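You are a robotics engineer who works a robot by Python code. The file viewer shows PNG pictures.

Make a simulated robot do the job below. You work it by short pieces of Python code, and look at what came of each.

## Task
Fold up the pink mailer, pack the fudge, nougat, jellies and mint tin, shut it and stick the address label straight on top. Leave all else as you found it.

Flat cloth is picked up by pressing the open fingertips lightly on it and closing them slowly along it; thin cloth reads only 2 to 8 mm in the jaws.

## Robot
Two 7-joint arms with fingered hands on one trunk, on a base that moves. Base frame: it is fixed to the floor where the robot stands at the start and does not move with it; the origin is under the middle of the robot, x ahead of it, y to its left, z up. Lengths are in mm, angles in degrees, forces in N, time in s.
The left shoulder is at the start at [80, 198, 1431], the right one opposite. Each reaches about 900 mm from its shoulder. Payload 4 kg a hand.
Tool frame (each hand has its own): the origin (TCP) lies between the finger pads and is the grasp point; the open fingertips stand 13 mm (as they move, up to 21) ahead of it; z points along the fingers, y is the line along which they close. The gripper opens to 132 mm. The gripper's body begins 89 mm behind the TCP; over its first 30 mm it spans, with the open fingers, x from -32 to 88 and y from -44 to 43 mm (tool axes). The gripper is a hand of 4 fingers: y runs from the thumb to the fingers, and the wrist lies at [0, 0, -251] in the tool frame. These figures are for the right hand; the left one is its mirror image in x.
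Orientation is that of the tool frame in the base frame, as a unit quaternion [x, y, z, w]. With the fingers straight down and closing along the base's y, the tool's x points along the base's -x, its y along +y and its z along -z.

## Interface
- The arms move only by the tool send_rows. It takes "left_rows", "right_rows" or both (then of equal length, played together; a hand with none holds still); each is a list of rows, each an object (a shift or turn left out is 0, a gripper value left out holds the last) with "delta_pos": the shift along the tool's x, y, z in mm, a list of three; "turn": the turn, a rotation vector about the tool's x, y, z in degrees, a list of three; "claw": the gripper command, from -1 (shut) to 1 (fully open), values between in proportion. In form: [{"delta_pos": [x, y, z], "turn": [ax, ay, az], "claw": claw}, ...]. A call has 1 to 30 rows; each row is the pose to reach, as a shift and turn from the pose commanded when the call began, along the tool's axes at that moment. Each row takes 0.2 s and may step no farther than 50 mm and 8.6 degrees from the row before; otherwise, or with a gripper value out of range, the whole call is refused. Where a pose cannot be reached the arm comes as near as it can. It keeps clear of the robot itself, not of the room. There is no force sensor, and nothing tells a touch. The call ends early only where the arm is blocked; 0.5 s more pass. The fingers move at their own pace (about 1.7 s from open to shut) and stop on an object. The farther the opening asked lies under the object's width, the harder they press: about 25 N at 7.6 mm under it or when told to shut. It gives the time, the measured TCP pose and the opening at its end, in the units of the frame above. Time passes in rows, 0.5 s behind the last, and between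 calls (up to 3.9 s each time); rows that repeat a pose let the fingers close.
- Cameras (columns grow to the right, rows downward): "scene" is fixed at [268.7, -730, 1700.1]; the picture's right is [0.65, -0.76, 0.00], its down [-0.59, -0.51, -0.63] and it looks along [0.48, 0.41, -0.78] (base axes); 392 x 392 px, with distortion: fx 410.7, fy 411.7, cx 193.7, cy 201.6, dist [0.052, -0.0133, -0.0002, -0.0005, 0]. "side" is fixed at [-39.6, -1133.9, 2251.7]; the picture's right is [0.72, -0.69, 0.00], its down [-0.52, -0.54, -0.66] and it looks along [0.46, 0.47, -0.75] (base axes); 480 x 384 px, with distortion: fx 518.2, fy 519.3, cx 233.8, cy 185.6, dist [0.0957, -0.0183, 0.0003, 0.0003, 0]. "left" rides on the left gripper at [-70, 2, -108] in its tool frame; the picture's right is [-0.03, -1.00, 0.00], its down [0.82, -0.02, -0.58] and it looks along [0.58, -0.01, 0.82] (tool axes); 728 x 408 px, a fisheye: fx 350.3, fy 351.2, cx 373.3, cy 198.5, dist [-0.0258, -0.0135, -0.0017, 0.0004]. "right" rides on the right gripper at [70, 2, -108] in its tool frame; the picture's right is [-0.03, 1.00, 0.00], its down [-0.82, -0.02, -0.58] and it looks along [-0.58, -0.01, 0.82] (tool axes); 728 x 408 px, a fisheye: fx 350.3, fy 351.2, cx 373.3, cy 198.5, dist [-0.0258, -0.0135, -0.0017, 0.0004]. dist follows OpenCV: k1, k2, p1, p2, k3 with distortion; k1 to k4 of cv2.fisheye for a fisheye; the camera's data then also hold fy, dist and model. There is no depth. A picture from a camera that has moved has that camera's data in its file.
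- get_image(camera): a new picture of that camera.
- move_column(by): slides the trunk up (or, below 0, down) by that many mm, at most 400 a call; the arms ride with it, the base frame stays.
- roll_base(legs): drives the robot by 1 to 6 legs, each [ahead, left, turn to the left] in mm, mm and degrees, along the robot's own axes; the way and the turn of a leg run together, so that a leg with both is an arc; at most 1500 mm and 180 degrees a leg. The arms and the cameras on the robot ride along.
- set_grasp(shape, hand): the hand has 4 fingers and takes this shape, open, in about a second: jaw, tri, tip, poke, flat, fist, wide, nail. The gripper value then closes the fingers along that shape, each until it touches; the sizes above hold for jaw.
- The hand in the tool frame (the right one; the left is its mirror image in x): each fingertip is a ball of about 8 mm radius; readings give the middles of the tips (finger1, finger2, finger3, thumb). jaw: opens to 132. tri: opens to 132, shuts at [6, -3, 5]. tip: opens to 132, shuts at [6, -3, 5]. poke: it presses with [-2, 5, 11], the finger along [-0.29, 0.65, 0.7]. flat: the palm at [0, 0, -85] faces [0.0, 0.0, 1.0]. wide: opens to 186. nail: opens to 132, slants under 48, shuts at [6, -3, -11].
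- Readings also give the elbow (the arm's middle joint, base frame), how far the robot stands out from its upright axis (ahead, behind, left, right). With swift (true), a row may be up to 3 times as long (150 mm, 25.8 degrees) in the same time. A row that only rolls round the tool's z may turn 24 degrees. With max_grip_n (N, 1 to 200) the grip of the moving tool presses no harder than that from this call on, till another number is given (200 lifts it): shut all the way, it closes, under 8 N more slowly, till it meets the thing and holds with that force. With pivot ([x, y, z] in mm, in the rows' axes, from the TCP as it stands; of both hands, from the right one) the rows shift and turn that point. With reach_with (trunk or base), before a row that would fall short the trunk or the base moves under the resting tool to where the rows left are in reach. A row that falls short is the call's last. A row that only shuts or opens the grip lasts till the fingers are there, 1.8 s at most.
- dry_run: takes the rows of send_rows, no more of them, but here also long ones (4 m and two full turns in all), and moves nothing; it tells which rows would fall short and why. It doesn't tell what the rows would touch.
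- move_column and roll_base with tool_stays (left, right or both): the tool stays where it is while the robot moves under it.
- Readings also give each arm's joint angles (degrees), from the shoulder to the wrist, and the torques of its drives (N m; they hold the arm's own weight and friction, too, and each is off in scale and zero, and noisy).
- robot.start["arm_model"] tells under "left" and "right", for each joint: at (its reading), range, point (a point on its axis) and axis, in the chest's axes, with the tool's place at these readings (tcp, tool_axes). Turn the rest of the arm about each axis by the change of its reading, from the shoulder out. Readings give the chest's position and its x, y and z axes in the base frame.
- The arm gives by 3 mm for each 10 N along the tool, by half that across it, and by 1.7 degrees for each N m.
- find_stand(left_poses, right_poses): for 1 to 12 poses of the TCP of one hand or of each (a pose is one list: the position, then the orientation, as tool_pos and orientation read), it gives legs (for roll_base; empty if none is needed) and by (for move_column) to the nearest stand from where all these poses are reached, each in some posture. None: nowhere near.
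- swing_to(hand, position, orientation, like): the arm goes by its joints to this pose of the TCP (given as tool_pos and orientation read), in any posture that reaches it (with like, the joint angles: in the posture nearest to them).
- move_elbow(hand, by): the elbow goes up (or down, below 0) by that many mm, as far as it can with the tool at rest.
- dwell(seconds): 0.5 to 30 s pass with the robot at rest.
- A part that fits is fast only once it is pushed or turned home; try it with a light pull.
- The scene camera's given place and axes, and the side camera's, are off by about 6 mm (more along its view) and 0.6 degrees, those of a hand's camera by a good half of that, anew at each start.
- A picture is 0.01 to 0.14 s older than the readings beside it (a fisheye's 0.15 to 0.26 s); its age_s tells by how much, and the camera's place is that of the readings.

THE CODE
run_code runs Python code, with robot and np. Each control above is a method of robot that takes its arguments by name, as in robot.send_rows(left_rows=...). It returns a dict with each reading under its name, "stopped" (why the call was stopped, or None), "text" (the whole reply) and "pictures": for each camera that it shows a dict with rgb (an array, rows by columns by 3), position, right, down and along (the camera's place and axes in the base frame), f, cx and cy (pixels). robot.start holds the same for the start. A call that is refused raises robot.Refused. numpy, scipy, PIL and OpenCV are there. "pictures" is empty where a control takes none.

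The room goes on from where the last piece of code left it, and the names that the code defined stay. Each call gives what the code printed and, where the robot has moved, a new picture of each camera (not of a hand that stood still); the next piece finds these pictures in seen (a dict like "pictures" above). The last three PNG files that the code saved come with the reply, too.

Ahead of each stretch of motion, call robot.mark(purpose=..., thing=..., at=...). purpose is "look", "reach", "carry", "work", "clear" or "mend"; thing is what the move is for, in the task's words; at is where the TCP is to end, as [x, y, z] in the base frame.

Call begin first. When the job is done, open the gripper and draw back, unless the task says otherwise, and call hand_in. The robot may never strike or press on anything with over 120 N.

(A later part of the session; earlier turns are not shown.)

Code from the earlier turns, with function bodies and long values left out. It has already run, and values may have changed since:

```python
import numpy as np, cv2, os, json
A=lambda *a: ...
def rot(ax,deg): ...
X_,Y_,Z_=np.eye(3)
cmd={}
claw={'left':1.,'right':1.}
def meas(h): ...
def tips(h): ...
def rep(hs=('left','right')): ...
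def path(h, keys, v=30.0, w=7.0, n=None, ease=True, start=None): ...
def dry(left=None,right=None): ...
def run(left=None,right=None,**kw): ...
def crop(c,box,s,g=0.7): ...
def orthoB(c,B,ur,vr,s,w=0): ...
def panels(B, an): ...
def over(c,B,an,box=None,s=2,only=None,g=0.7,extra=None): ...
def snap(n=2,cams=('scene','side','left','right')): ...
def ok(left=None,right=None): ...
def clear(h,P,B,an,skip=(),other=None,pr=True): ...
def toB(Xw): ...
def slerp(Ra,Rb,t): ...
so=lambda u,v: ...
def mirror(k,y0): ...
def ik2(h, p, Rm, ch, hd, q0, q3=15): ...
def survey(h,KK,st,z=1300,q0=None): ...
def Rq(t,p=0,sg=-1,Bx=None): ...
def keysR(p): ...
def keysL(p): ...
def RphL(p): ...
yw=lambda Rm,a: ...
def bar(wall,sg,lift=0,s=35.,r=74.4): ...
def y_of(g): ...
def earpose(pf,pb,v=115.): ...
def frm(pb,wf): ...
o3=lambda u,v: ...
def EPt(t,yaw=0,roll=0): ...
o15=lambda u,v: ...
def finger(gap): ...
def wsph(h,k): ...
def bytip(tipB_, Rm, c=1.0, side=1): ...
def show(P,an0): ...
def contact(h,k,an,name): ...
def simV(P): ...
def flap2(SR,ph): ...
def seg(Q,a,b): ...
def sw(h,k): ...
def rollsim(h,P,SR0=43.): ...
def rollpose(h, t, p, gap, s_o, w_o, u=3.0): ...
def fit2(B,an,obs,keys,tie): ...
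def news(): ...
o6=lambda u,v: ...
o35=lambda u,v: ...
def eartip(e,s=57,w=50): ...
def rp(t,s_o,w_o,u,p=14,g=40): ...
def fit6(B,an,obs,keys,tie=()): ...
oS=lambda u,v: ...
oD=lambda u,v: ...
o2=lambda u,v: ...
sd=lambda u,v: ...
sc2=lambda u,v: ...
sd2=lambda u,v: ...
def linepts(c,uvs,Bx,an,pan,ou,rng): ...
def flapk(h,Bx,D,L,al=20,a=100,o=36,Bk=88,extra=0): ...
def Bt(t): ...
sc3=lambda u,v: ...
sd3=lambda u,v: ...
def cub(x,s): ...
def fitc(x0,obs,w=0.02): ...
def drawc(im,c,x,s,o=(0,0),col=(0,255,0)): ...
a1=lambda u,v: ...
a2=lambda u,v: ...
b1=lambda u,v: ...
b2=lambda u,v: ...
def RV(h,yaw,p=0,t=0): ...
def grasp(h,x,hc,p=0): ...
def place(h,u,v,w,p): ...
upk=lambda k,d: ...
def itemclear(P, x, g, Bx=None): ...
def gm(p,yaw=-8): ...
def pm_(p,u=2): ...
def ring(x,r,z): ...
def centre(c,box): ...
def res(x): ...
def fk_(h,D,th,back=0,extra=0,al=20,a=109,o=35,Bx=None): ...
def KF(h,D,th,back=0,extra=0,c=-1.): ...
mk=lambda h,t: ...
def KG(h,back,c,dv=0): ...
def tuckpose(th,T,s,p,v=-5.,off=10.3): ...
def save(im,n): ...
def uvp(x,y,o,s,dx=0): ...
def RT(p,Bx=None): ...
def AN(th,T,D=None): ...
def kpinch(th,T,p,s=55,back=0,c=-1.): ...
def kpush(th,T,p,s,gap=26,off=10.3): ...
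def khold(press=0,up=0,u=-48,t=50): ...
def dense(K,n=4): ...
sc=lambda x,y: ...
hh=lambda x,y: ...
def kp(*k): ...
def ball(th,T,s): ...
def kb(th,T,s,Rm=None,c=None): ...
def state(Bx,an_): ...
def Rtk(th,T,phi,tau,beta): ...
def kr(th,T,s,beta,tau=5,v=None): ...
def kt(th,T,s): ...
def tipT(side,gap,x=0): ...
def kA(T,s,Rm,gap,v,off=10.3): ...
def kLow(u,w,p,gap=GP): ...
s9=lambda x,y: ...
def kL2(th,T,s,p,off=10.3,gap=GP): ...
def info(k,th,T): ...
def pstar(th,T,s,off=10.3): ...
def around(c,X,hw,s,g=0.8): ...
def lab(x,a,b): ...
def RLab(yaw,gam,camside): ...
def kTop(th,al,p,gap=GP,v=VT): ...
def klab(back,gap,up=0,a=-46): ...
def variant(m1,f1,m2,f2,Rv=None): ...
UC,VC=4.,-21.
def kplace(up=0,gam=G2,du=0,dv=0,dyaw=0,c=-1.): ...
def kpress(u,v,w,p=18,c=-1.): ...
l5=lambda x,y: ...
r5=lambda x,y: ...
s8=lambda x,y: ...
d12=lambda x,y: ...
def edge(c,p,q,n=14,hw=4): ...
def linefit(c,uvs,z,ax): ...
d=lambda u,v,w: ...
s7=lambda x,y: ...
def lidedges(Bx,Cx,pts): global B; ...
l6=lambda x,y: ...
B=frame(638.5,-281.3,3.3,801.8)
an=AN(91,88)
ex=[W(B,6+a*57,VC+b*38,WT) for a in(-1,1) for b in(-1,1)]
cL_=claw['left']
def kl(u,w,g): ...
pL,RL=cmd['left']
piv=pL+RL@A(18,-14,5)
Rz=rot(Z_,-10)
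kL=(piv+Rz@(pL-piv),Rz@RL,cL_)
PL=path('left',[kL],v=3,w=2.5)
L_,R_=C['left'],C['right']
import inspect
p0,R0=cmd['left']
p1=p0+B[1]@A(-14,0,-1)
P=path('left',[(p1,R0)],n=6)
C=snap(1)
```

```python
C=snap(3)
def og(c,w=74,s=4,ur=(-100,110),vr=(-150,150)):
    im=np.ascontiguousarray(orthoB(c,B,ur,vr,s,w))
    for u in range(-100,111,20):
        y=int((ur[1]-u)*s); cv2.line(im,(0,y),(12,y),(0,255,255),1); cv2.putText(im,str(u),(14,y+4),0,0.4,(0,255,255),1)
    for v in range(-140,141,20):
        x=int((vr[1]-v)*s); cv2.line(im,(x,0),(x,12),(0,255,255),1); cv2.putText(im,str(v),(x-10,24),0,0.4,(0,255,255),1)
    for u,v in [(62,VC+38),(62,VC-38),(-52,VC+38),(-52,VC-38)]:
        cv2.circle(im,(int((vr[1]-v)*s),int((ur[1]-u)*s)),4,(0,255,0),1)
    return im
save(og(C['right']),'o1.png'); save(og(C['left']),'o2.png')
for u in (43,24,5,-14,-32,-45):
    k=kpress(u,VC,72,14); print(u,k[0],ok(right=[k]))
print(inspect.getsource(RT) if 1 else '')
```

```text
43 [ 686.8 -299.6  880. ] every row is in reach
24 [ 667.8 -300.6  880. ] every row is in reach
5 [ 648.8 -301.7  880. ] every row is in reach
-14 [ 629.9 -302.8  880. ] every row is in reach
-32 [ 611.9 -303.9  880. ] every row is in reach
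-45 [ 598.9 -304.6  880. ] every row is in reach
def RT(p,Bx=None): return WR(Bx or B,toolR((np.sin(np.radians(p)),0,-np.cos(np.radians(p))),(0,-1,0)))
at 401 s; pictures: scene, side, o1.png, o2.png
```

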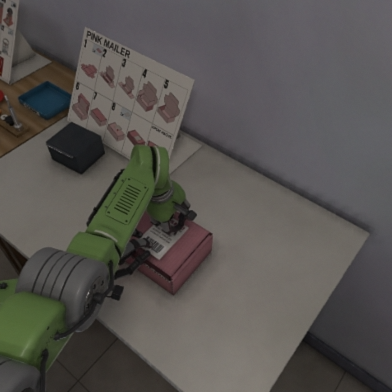

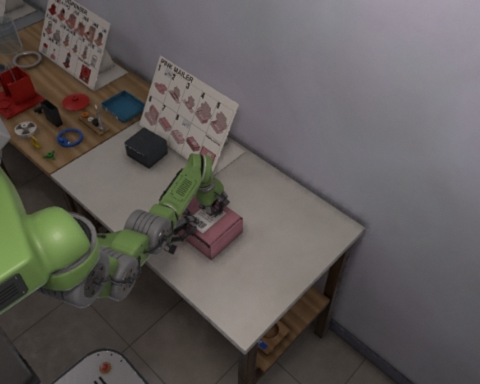

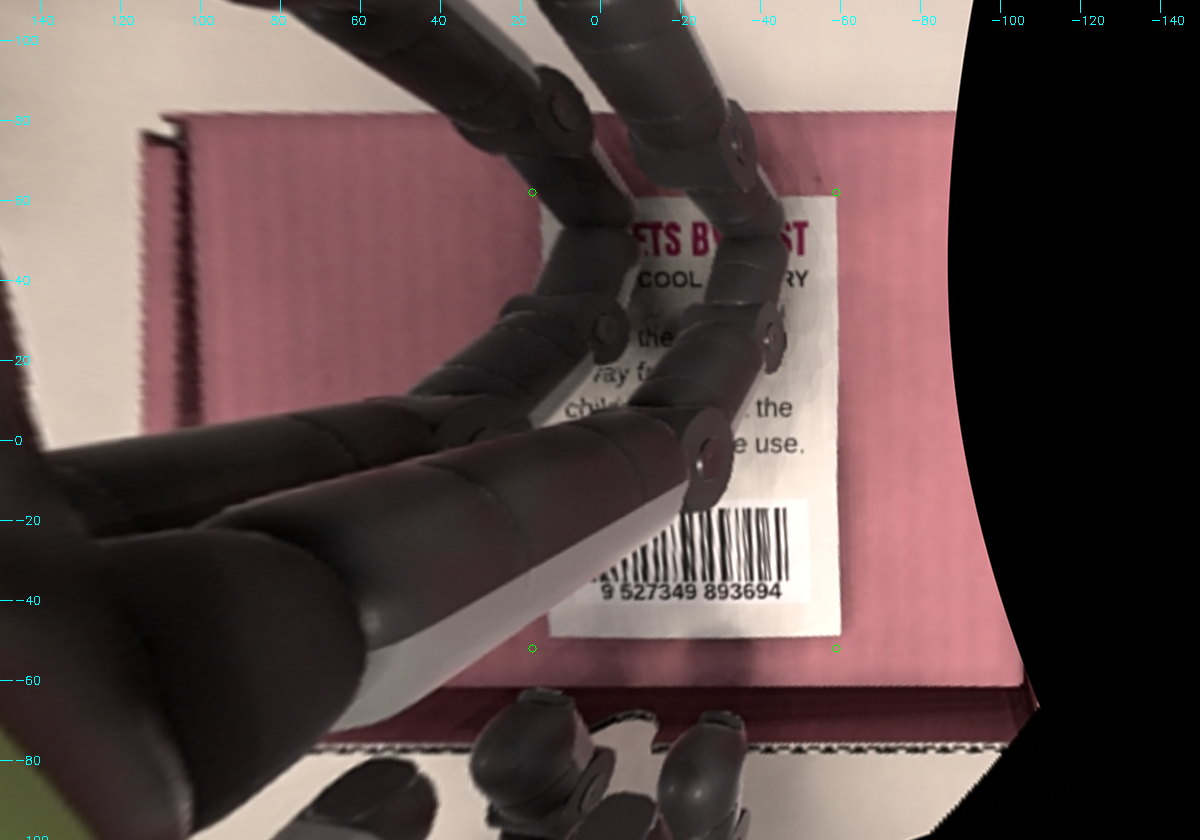

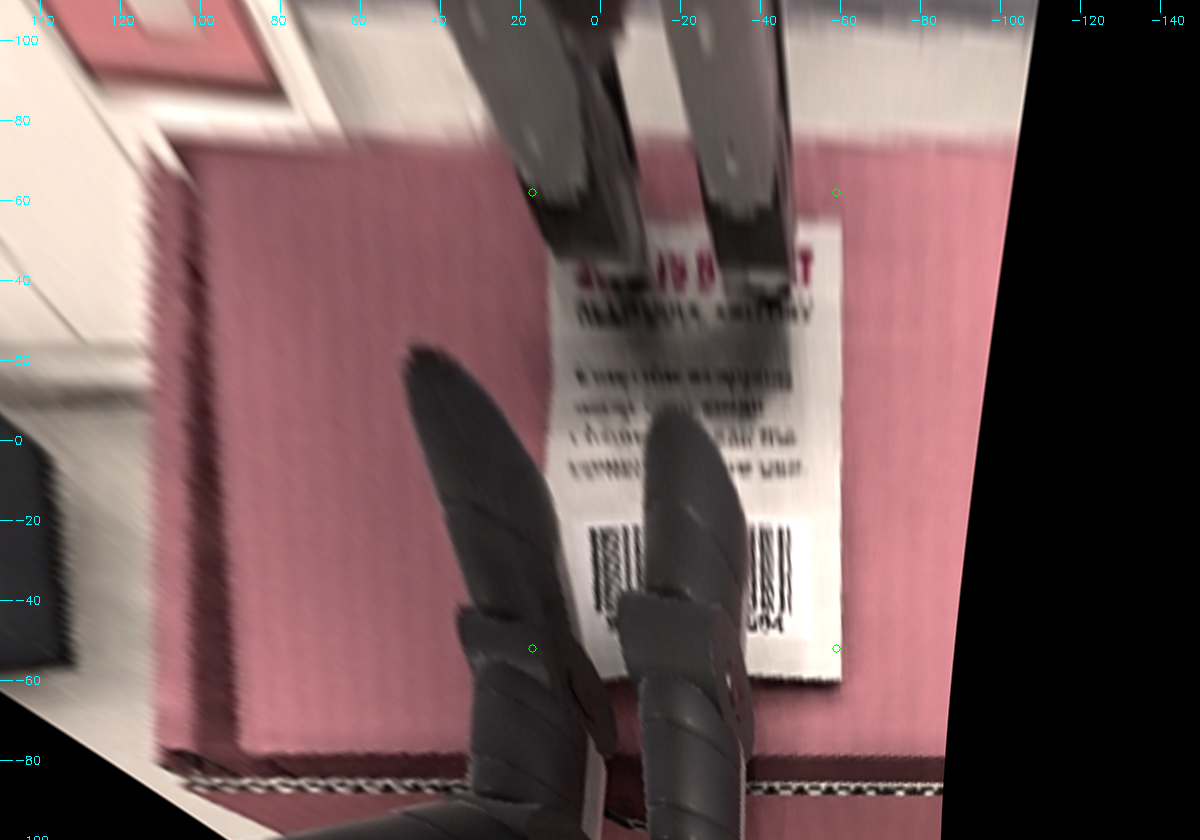

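```python
p0,R0=cmd['left']
PL=path('left',[(p0+A(-14,20,16),R0,claw['left']),(A(540,-200,970),R0,-0.5),(A(535,-110,985),R0,0.3)],v=28)
print(len(PL),ok(left=PL))
clear('left',PL,B,an,other=[(cmd['right'][0],cmd['right'][1],-1.)])
r=dry(PL,None)
```

```text
10 left hand would fall short: row 7, 8, 9, 10 (row 7: joint 2, 5 at its end (1 is at the shoulder); short by 17.0 mm and 0.0 degrees; the last pose is in reach with the trunk moved by -150.0 mm; with reach_with the robot looks for a place from which the rows are
left F:17 F:30 F:41 F:50 F:57 F:57 F:56 F:55 SL:59 SL:62
dry 10 : left hand would fall short: row 7, 8, 9, 10 (row 7: joint 2, 5 at its end (1 is at the shoulder); short by 17.0 mm and 0.0 degrees; the last pose is in reach with the trunk moved by -150.0 mm; with reach_with the robot looks for a place from which the rows are in reach)
left fingertips at the last pose, as now bent (base frame): [[542.0, -129.0, 997.0], [547.0, -93.0, 998.0], [538.0, -92.0, 970.0], [535.0, -128.0, 969.0]]
at 401 s; pictures: scene, side
```

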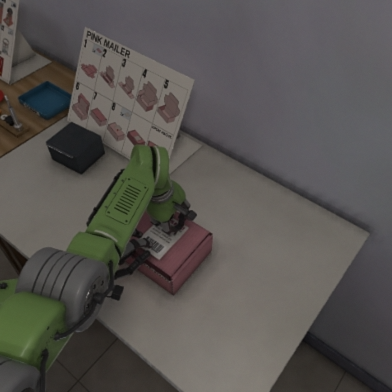

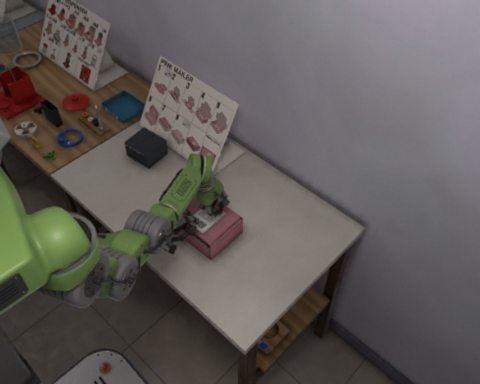

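```python
for yaw,gam,pe in [(-7,35,A(545,-120,965)),(-20,35,A(545,-120,965)),(-20,45,A(540,-110,960)),(-25,40,A(540,-120,970)),(-25,30,A(550,-120,970))]:
    Re=RLab(yaw,gam,-1)
    PL=path('left',[(p0+A(-12,22,16),slerp(R0,Re,0.12),claw['left']),(0.35*p0+0.65*pe+A(-6,0,8),slerp(R0,Re,0.65),-0.5),(pe,Re,0.2)],v=28)
    print(yaw,gam,pe,np.round(Re[:,2],2),len(PL),ok(left=PL))
    clear('left',PL,B,an,other=[(cmd['right'][0],cmd['right'][1],-1.)])
print(np.round(R0[:,2],2))
```

```text
-7 35 [ 545. -120.  965.] [ 0.8 -0.1 -0.6] 10 left hand would fall short: row 6, 7, 8, 9, 10 (row 6: joint 2, 5, 7 at its end (1 is at the shoulder); short by 10.0 mm and 1.0 degrees; another posture of the arm reaches the last pose; with reach_with the robot looks for a place from which the rows are in r
left F:18 F:30 F:37 F:41 F:43 SL:45 F:44 F:46 F:54 F:57
-20 35 [ 545. -120.  965.] [ 0.8 -0.3 -0.6] 10 left hand would fall short: row 5, 6, 7, 8, 9, 10 (row 5: joint 2, 5 at its end (1 is at the shoulder); short by 24.0 mm and 3.0 degrees; another posture of the arm reaches the last pose; with reach_with the robot looks for a place from which the rows are in r
left F:18 F:30 F:37 F:41 F:43 TL:44 F:44 F:50 F:59 SL:63
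-20 45 [ 540. -110.  960.] [ 0.7 -0.2 -0.7] 10 left hand would fall short: row 5, 6, 7, 8, 9, 10 (row 5: joint 2, 5, 7 at its end (1 is at the shoulder); short by 25.0 mm and 4.0 degrees; another posture of the arm reaches the last pose; with reach_with the robot looks for a place from which the rows are i
left F:18 F:31 F:36 F:39 F:41 SL:45 F:48 F:61 F:75 F:80
-25 40 [ 540. -120.  970.] [ 0.7 -0.3 -0.6] 10 left hand would fall short: row 4, 5, 6, 7, 8, 9, 10 (row 4: joint 2, 5 at its end (1 is at the shoulder); short by 5.0 mm and 1.0 degrees; another posture of the arm reaches the last pose; with reach_with the robot looks for a place from which the rows are in
left F:18 F:30 F:38 F:43 F:46 SL:49 F:52 F:61 F:72 F:76
-25 30 [ 550. -120.  970.] [ 0.8 -0.4 -0.5] 10 left hand would fall short: row 5, 6, 7, 8, 9, 10 (row 5: joint 2, 5 at its end (1 is at the shoulder); short by 30.0 mm and 3.0 degrees; another posture of the arm reaches the last pose; with reach_with the robot looks for a place from which the rows are in r
left F:17 F:30 F:37 F:42 TL:45 TL:45 F:45 F:49 SL:56 SL:59
[ 0.9 -0.1 -0.3]
at 401 s; pictures: scene, side
```

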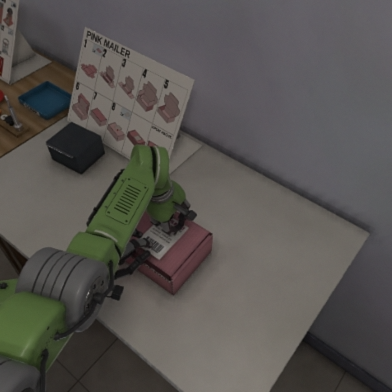

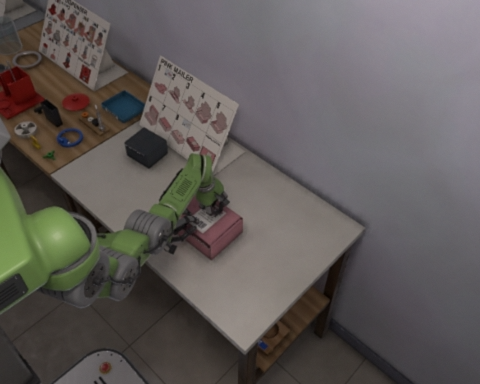

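```python
for yaw,gam,pe in [(3,17,A(560,-170,945)),(10,17,A(560,-120,950)),(15,20,A(560,-110,950)),(20,22,A(555,-100,950)),(3,17,A(570,-120,940)),(10,20,A(575,-100,945))]:
    Re=RLab(yaw,gam,-1)
    PL=path('left',[(p0+A(-8,24,14),slerp(R0,Re,0.15),claw['left']),(0.35*p0+0.65*pe+A(-4,0,8),slerp(R0,Re,0.65),-0.6),(pe,Re,0.)],v=28)
    print(yaw,gam,pe,np.round(Re[:,2],2),len(PL),ok(left=PL))
    clear('left',PL,B,an,other=[(cmd['right'][0],cmd['right'][1],-1.)])
```

```text
3 17 [ 560. -170.  945.] [ 0.9  0.1 -0.3] 8 every row is in reach
left F:18 F:28 F:33 F:34 F:29 TL:19 F:13 F:10
10 17 [ 560. -120.  950.] [ 0.9  0.2 -0.3] 9 every row is in reach
left F:17 F:28 F:33 F:36 TL:35 F:33 TL:23 SL:24 SL:27
15 20 [ 560. -110.  950.] [ 0.9  0.2 -0.3] 9 every row is in reach
left F:18 F:29 F:33 F:36 TL:35 TL:33 TL:25 SL:31 SL:34
20 22 [ 555. -100.  950.] [ 0.9  0.3 -0.4] 10 every row is in reach
left F:17 F:27 F:33 F:35 TL:37 TL:36 TL:30 SL:30 SL:38 SL:43
3 17 [ 570. -120.  940.] [ 0.9  0.1 -0.3] 9 every row is in reach
left F:18 F:28 F:30 F:31 TL:29 F:25 TL:14 SL:18 SL:22
10 20 [ 575. -100.  945.] [ 0.9  0.2 -0.3] 10 every row is in reach
left F:17 F:27 F:31 F:33 F:34 TL:33 TL:26 TL:26 SL:36 SL:41
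at 401 s; pictures: scene, side
```

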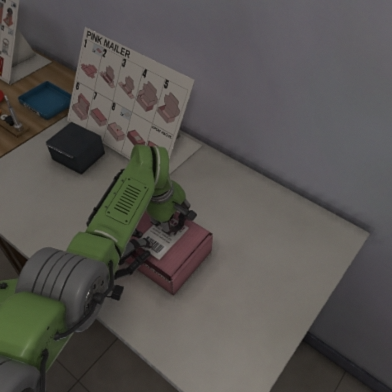

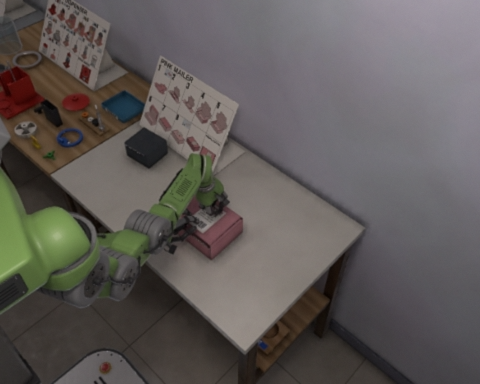

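```python
p0,R0=cmd['left']
Re=RLab(15,20,-1); pe=A(560,-110,950)
PL=path('left',[(p0+A(-8,24,14),slerp(R0,Re,0.15),claw['left']),(0.35*p0+0.65*pe+A(-4,0,8),slerp(R0,Re,0.65),-0.6),(pe,Re,0.)],v=28)
robot.mark(purpose='clear',thing='address label',at=[float(x) for x in pe])
print(run(left=PL)); rep(['left'])
def sink(u): return 5*(82-u)/150
def dabs(pts,cur,F=5.5,p=14):
    P=[]; u0,v0=cur
    for u,v in pts:
        wz=80.2-sink(u)-F
        P+=[kpress(u0,v0,83,p),kpress(0.6*u0+0.4*u,0.6*v0+0.4*v,89,p),kpress(u,v,86,p),kpress(u,v,79,p),kpress(u,v,wz,p),kpress(u,v,wz,p)]
        u0,v0=u,v
    return P
PR=dabs([(23,VC),(4,VC)],(43,VC))
print(ok(right=PR))
robot.mark(purpose='work',thing='address label',at=[float(x) for x in PR[-1][0]])
print(run(right=PR)); rep(['right'])
C=snap(1)
save(crop(C['left'],(0,0,728,408),2),'l.png'); save(og(C['right']),'o1.png')
```

```text
True
left p [ 561.5 -109.1  949.5] err [ 1.5  0.9 -0.5] rot err [ 0.5  0.1 -0.1] gap 77.9 wide q [ -11.1  -50.3   56.8   75.8  110.3   32.4 -121.1] tq [0.54, 2.56, 5.84, 4.56, -0.2, -0.35, 0.14]
   tips(tool) [[-18.3, 46.8, 4.7], [18.4, 47.3, 6.0], [17.8, -47.9, 4.5], [-18.2, -46.9, 6.1]]
clock 402.9 base [33.9, -326.7, -0.1] chest [34.6, -326.6, 1383.4]
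every row is in reach
True
right p [ 649.1 -303.   885.8] err [ 1.3 -1.2  5.7] rot err [-0.1 -0.7 -0.1] gap 0.1 jaw q [ -24.7   18.2   38.5   34.1   21.7  -92.  -130.4] tq [0.15, 10.38, 7.36, 3.47, 0.39, -0.1, -0.14]
   tips(tool) [[18.2, 5.5, 4.0], [-18.3, 4.1, 4.4], [-18.2, -5.2, 4.7], [18.1, -4.7, 4.7]]
clock 405.7 base [33.9, -326.7, -0.1] chest [34.8, -326.4, 1382.9]
at 406 s; pictures: scene, right, left, side, l.png, o1.png
```

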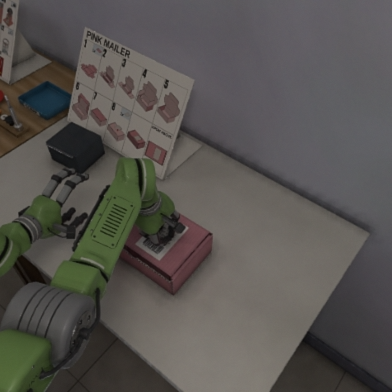

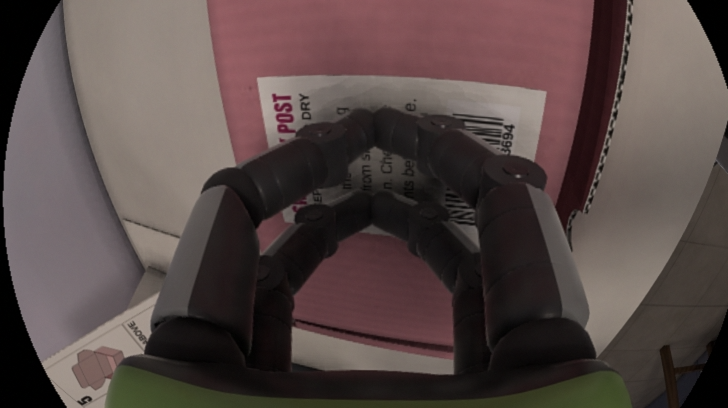

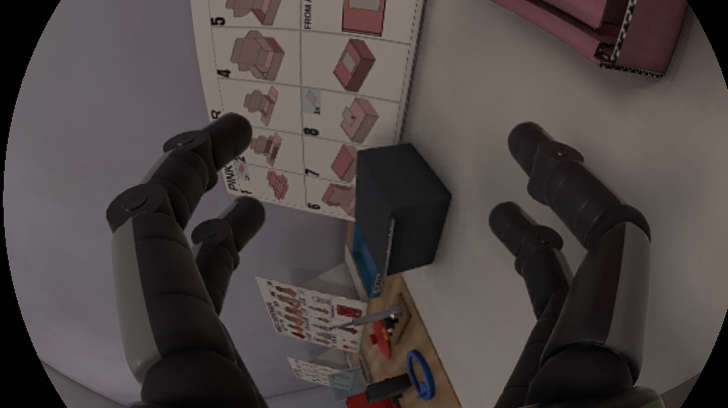

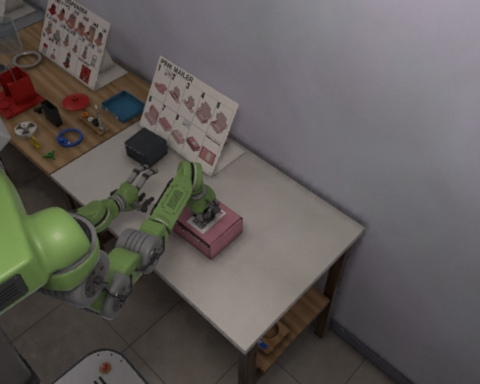

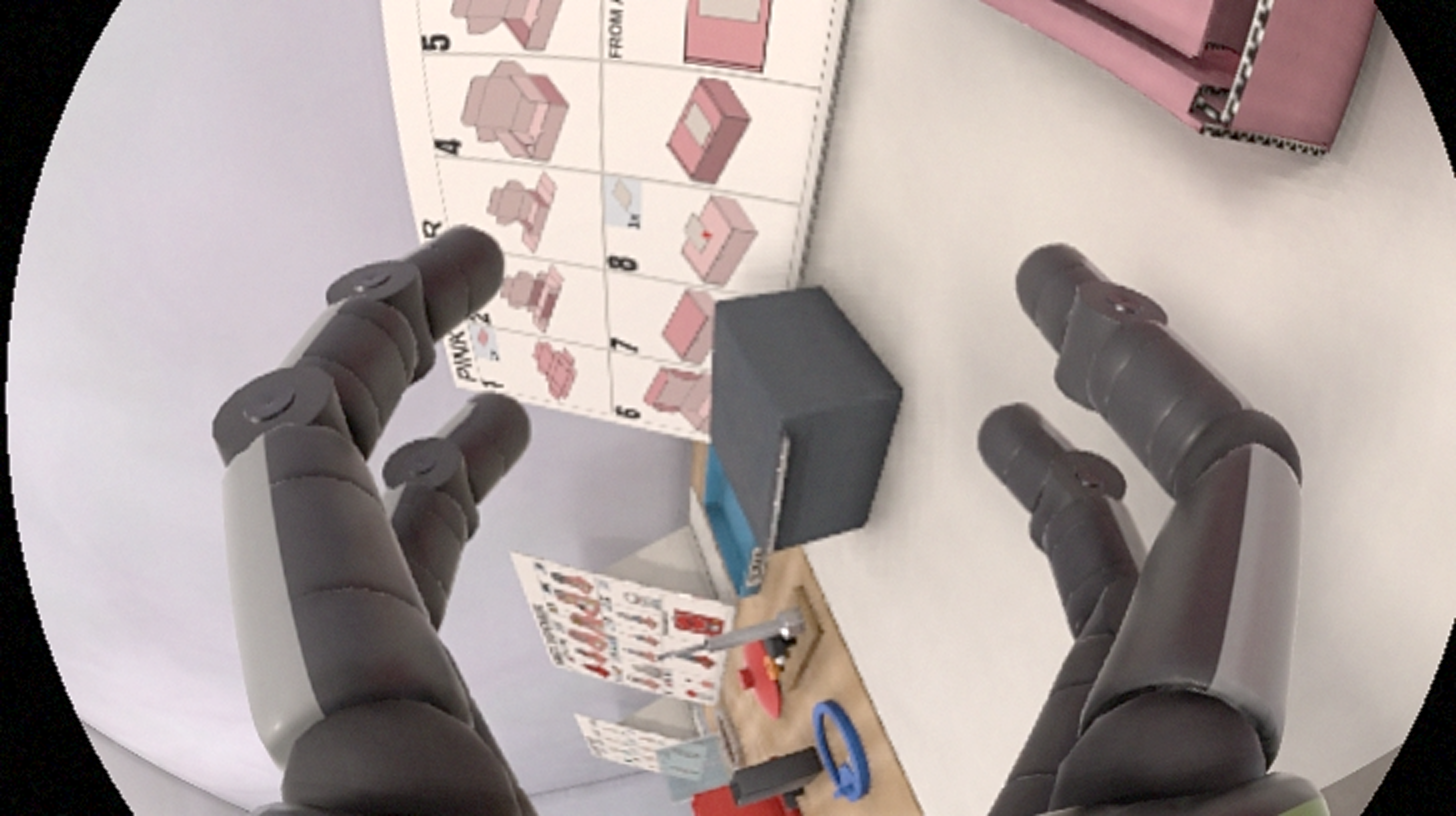

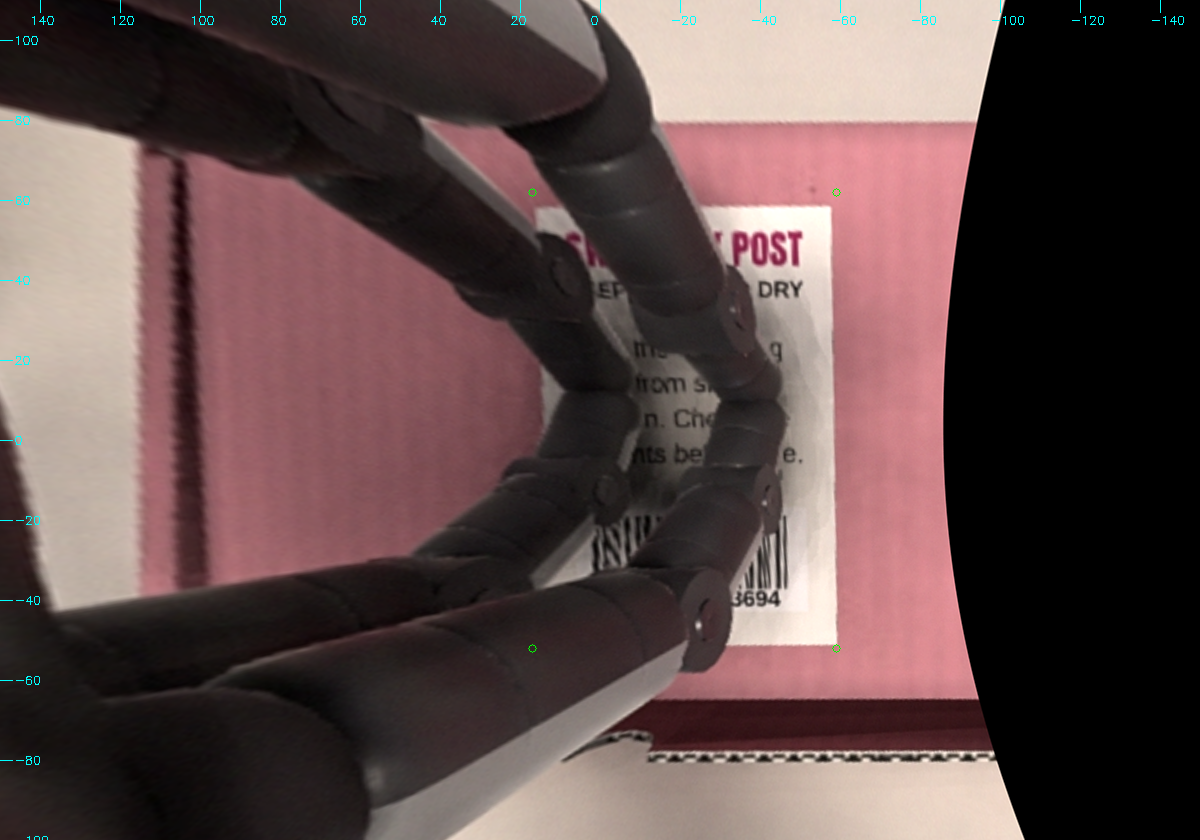

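```python
PR=dabs([(-15,VC),(-33,VC),(-48,VC)],(4,VC))
print(ok(right=PR))
robot.mark(purpose='work',thing='address label',at=[float(x) for x in PR[-1][0]])
print(run(right=PR)); rep(['right'])
C=snap(2)
save(crop(C['right'],(0,0,728,408),2),'r.png'); save(og(C['right'],w=72),'o1.png')
save(np.hstack([crop(C['scene'],(110,130,260,310),5),crop(C['side'],(140,130,290,310),5)]),'s.png')
```

```text
every row is in reach
True
right p [ 596.5 -306.8  883.5] err [ 0.6 -2.   5.2] rot err [-0.1 -0.7 -0.1] gap 0.1 jaw q [ -27.     3.1   48.5   43.    23.4  -97.3 -126.3] tq [0.29, 8.45, 7.16, 3.77, 0.62, 0.09, -0.09]
   tips(tool) [[18.2, 5.5, 4.0], [-18.3, 4.1, 4.4], [-18.2, -5.2, 4.7], [18.1, -4.7, 4.7]]
clock 409.5 base [33.9, -326.6, -0.1] chest [34.4, -326.6, 1382.9]
at 410 s; pictures: scene, right, side, r.png, o1.png, s.png
```

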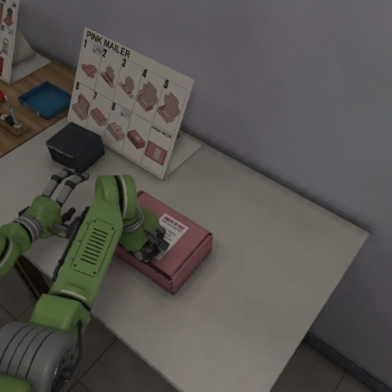

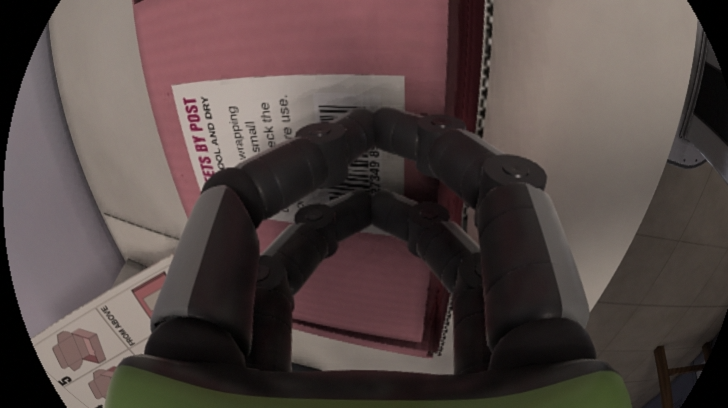

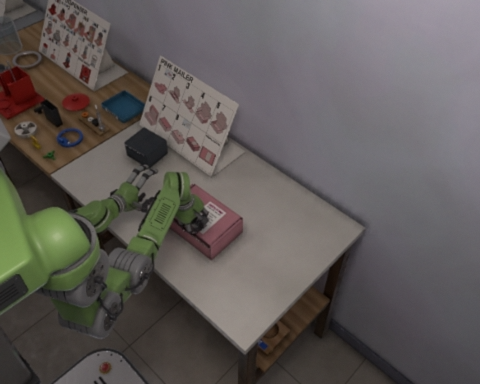

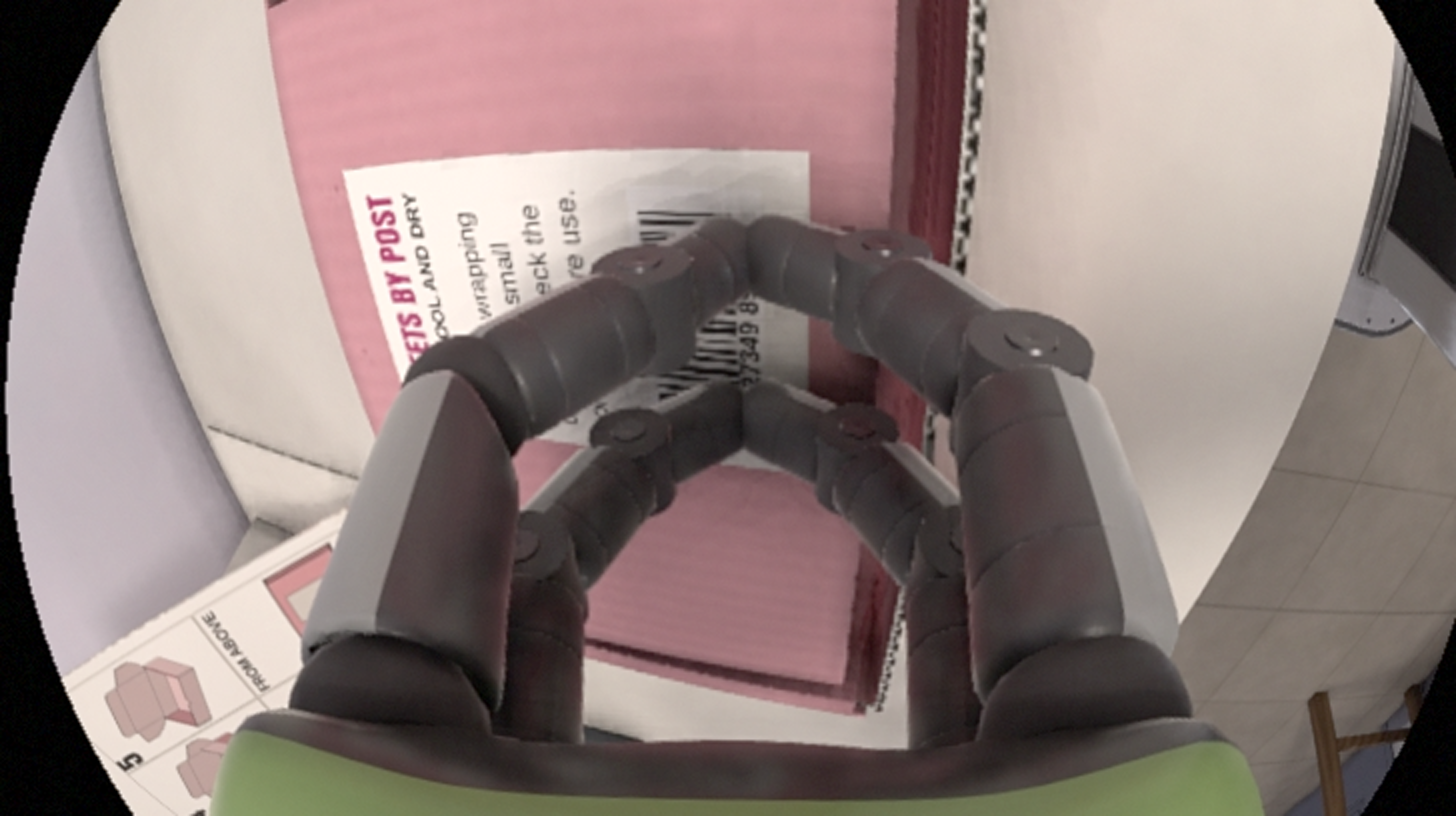

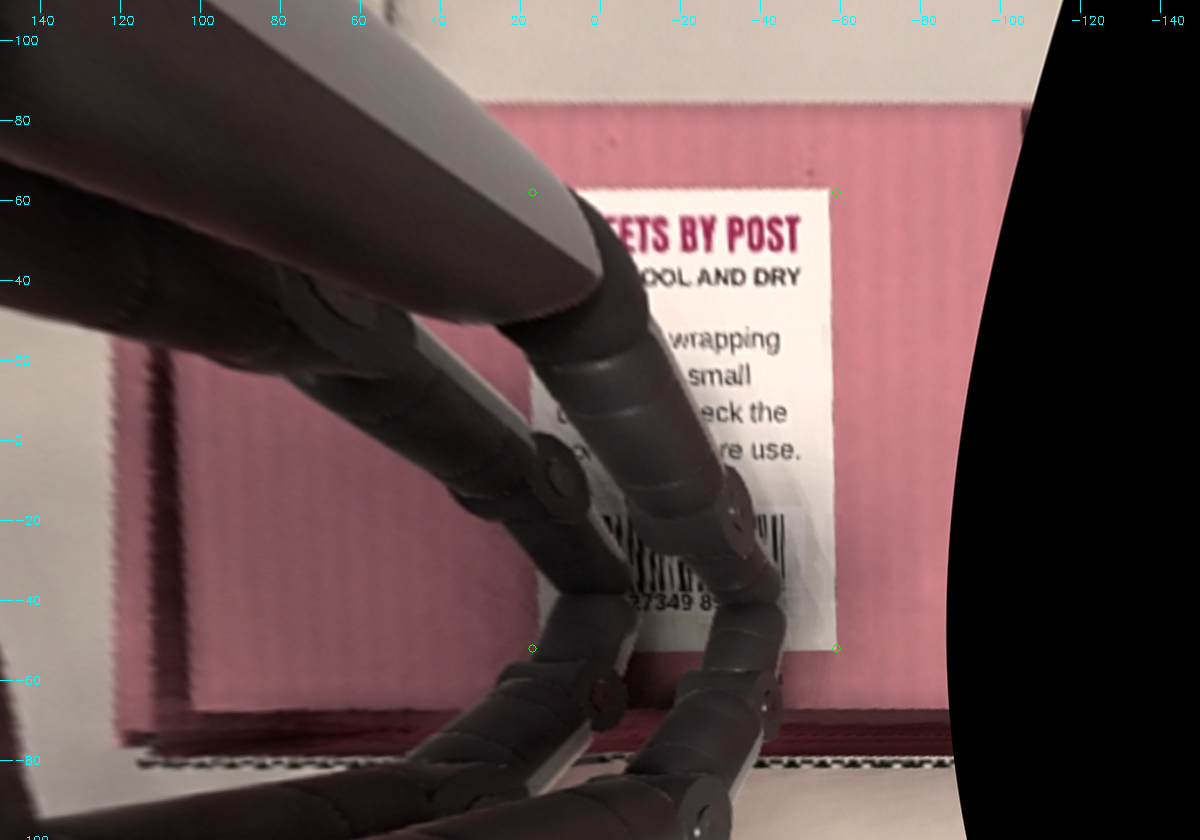

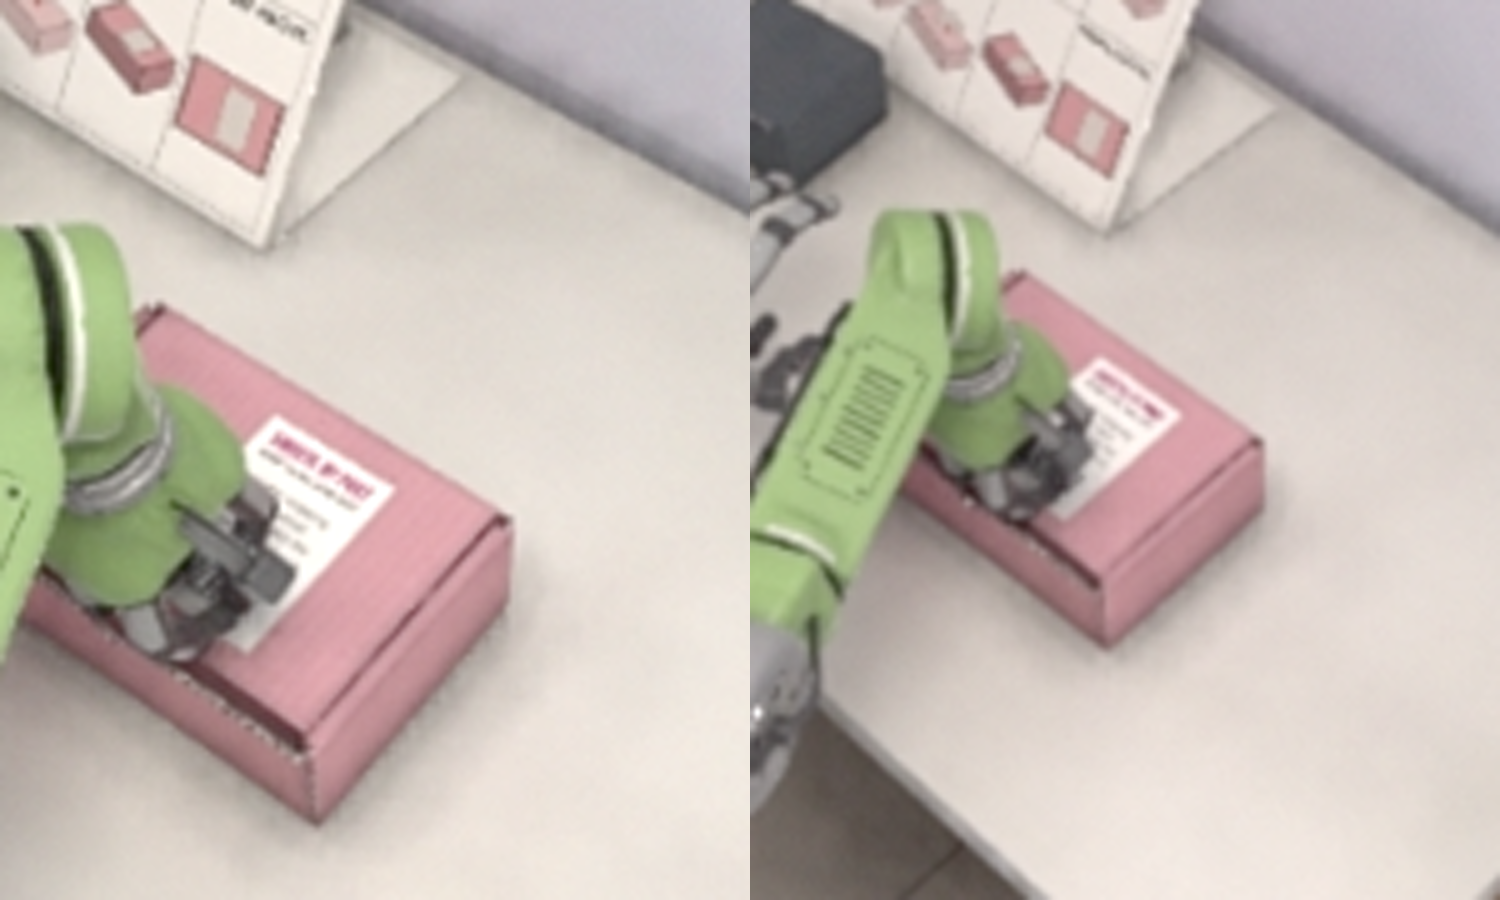

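```python
def dabs2(pts,cur,F=5.5):
    P=[]; u0,v0,p0_=cur
    for u,v,p in pts:
        wz=80.2-sink(u)-F; d=np.hypot(u-u0,v-v0); n=max(1,int(np.ceil(d/28)))
        P.append(kpress(u0,v0,84,p0_))
        for i in range(1,n+1):
            s=i/(n+1); P.append(kpress(u0+s*(u-u0),v0+s*(v-v0),90+(4 if n>1 and 1<i<n else 0),p0_+s*(p-p0_)))
        P+=[kpress(u,v,86,p),kpress(u,v,79,p),kpress(u,v,wz,p),kpress(u,v,wz,p)]
        u0,v0,p0_=u,v,p
    return P
PR=dabs2([(-47,VC-13,14),(-47,VC+15,14),(55,VC+15,18),(55,VC-13,18)],(-48,VC,14))
print(len(PR),ok(right=PR))
clear('right',PR,B,an,skip=tuple(k for k in panels(B,an)),other=[(cmd['left'][0],cmd['left'][1],0.)]) if 0 else None
print([round(float((np.linalg.norm(wsph('right',k)[0][:,None]-wsph('left',(cmd['left'][0],cmd['left'][1],0.4))[0][None],axis=2)).min())) for k in PR[::4]])
```

```text
27 every row is in reach
[108, 115, 98, 98, 130, 138, 163]
at 410 s; pictures: scene, side
```

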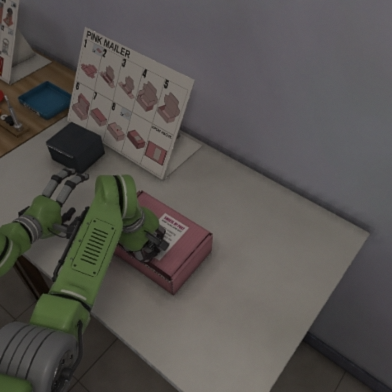

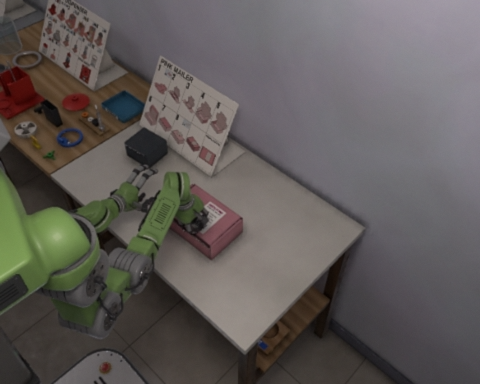

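```python
robot.mark(purpose='work',thing='address label',at=[float(x) for x in PR[-1][0]])
r=run(right=PR); print(r); rep(['right'])
if r:
    k1=kpress(52,VC-13,100,18); k2=kpress(25,VC-16,150,20,-0.2); k3=kpress(-10,VC-20,200,22,1.)
    P=path('right',[k1,k2,k3],v=22)
    t=ok(right=P); print(len(P),t)
    if t.startswith('every'):
        robot.mark(purpose='clear',thing='address label',at=[float(x) for x in P[-1][0]])
        print(run(right=P)); rep(['right'])
C=snap(3)
save(crop(C['right'],(0,0,728,408),2),'r.png'); save(og(C['right'],w=74),'o1.png')
save(np.hstack([crop(C['scene'],(100,150,250,310),6),crop(C['side'],(130,130,280,290),6)]),'s.png')
```

```text
True
right p [ 700.7 -311.1  887.5] err [1.7 0.8 5.4] rot err [ 0.  -0.6 -0.1] gap 0.1 jaw q [ -22.    29.2   29.3   28.3   17.2  -82.1 -136.2] tq [0.3, 12.51, 8.03, 4.05, 0.26, -0.11, -0.11]
   tips(tool) [[18.2, 5.5, 4.0], [-18.3, 4.1, 4.4], [-18.2, -5.2, 4.7], [18.1, -4.7, 4.7]]
clock 415.1 base [33.9, -326.6, -0.1] chest [34.9, -326.1, 1383.0]
12 every row is in reach
True
right p [ 632.7 -323.4 1007.5] err [-1.4 -0.8 -1. ] rot err [-0.4 -0.3  0. ] gap 78.2 jaw q [ -24.8    0.2   62.1   48.2   26.7 -109.1 -124.8] tq [1.11, 12.95, 12.05, 7.3, 0.07, 0.23, -0.1]
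   tips(tool) [[18.0, 45.2, 5.5], [-18.2, 46.6, 5.8], [-17.3, -46.5, 4.9], [18.6, -47.2, 6.2]]
clock 417.9 base [33.9, -326.6, -0.1] chest [35.7, -326.6, 1383.5]
at 418 s; pictures: scene, right, side, r.png, o1.png, s.png
```

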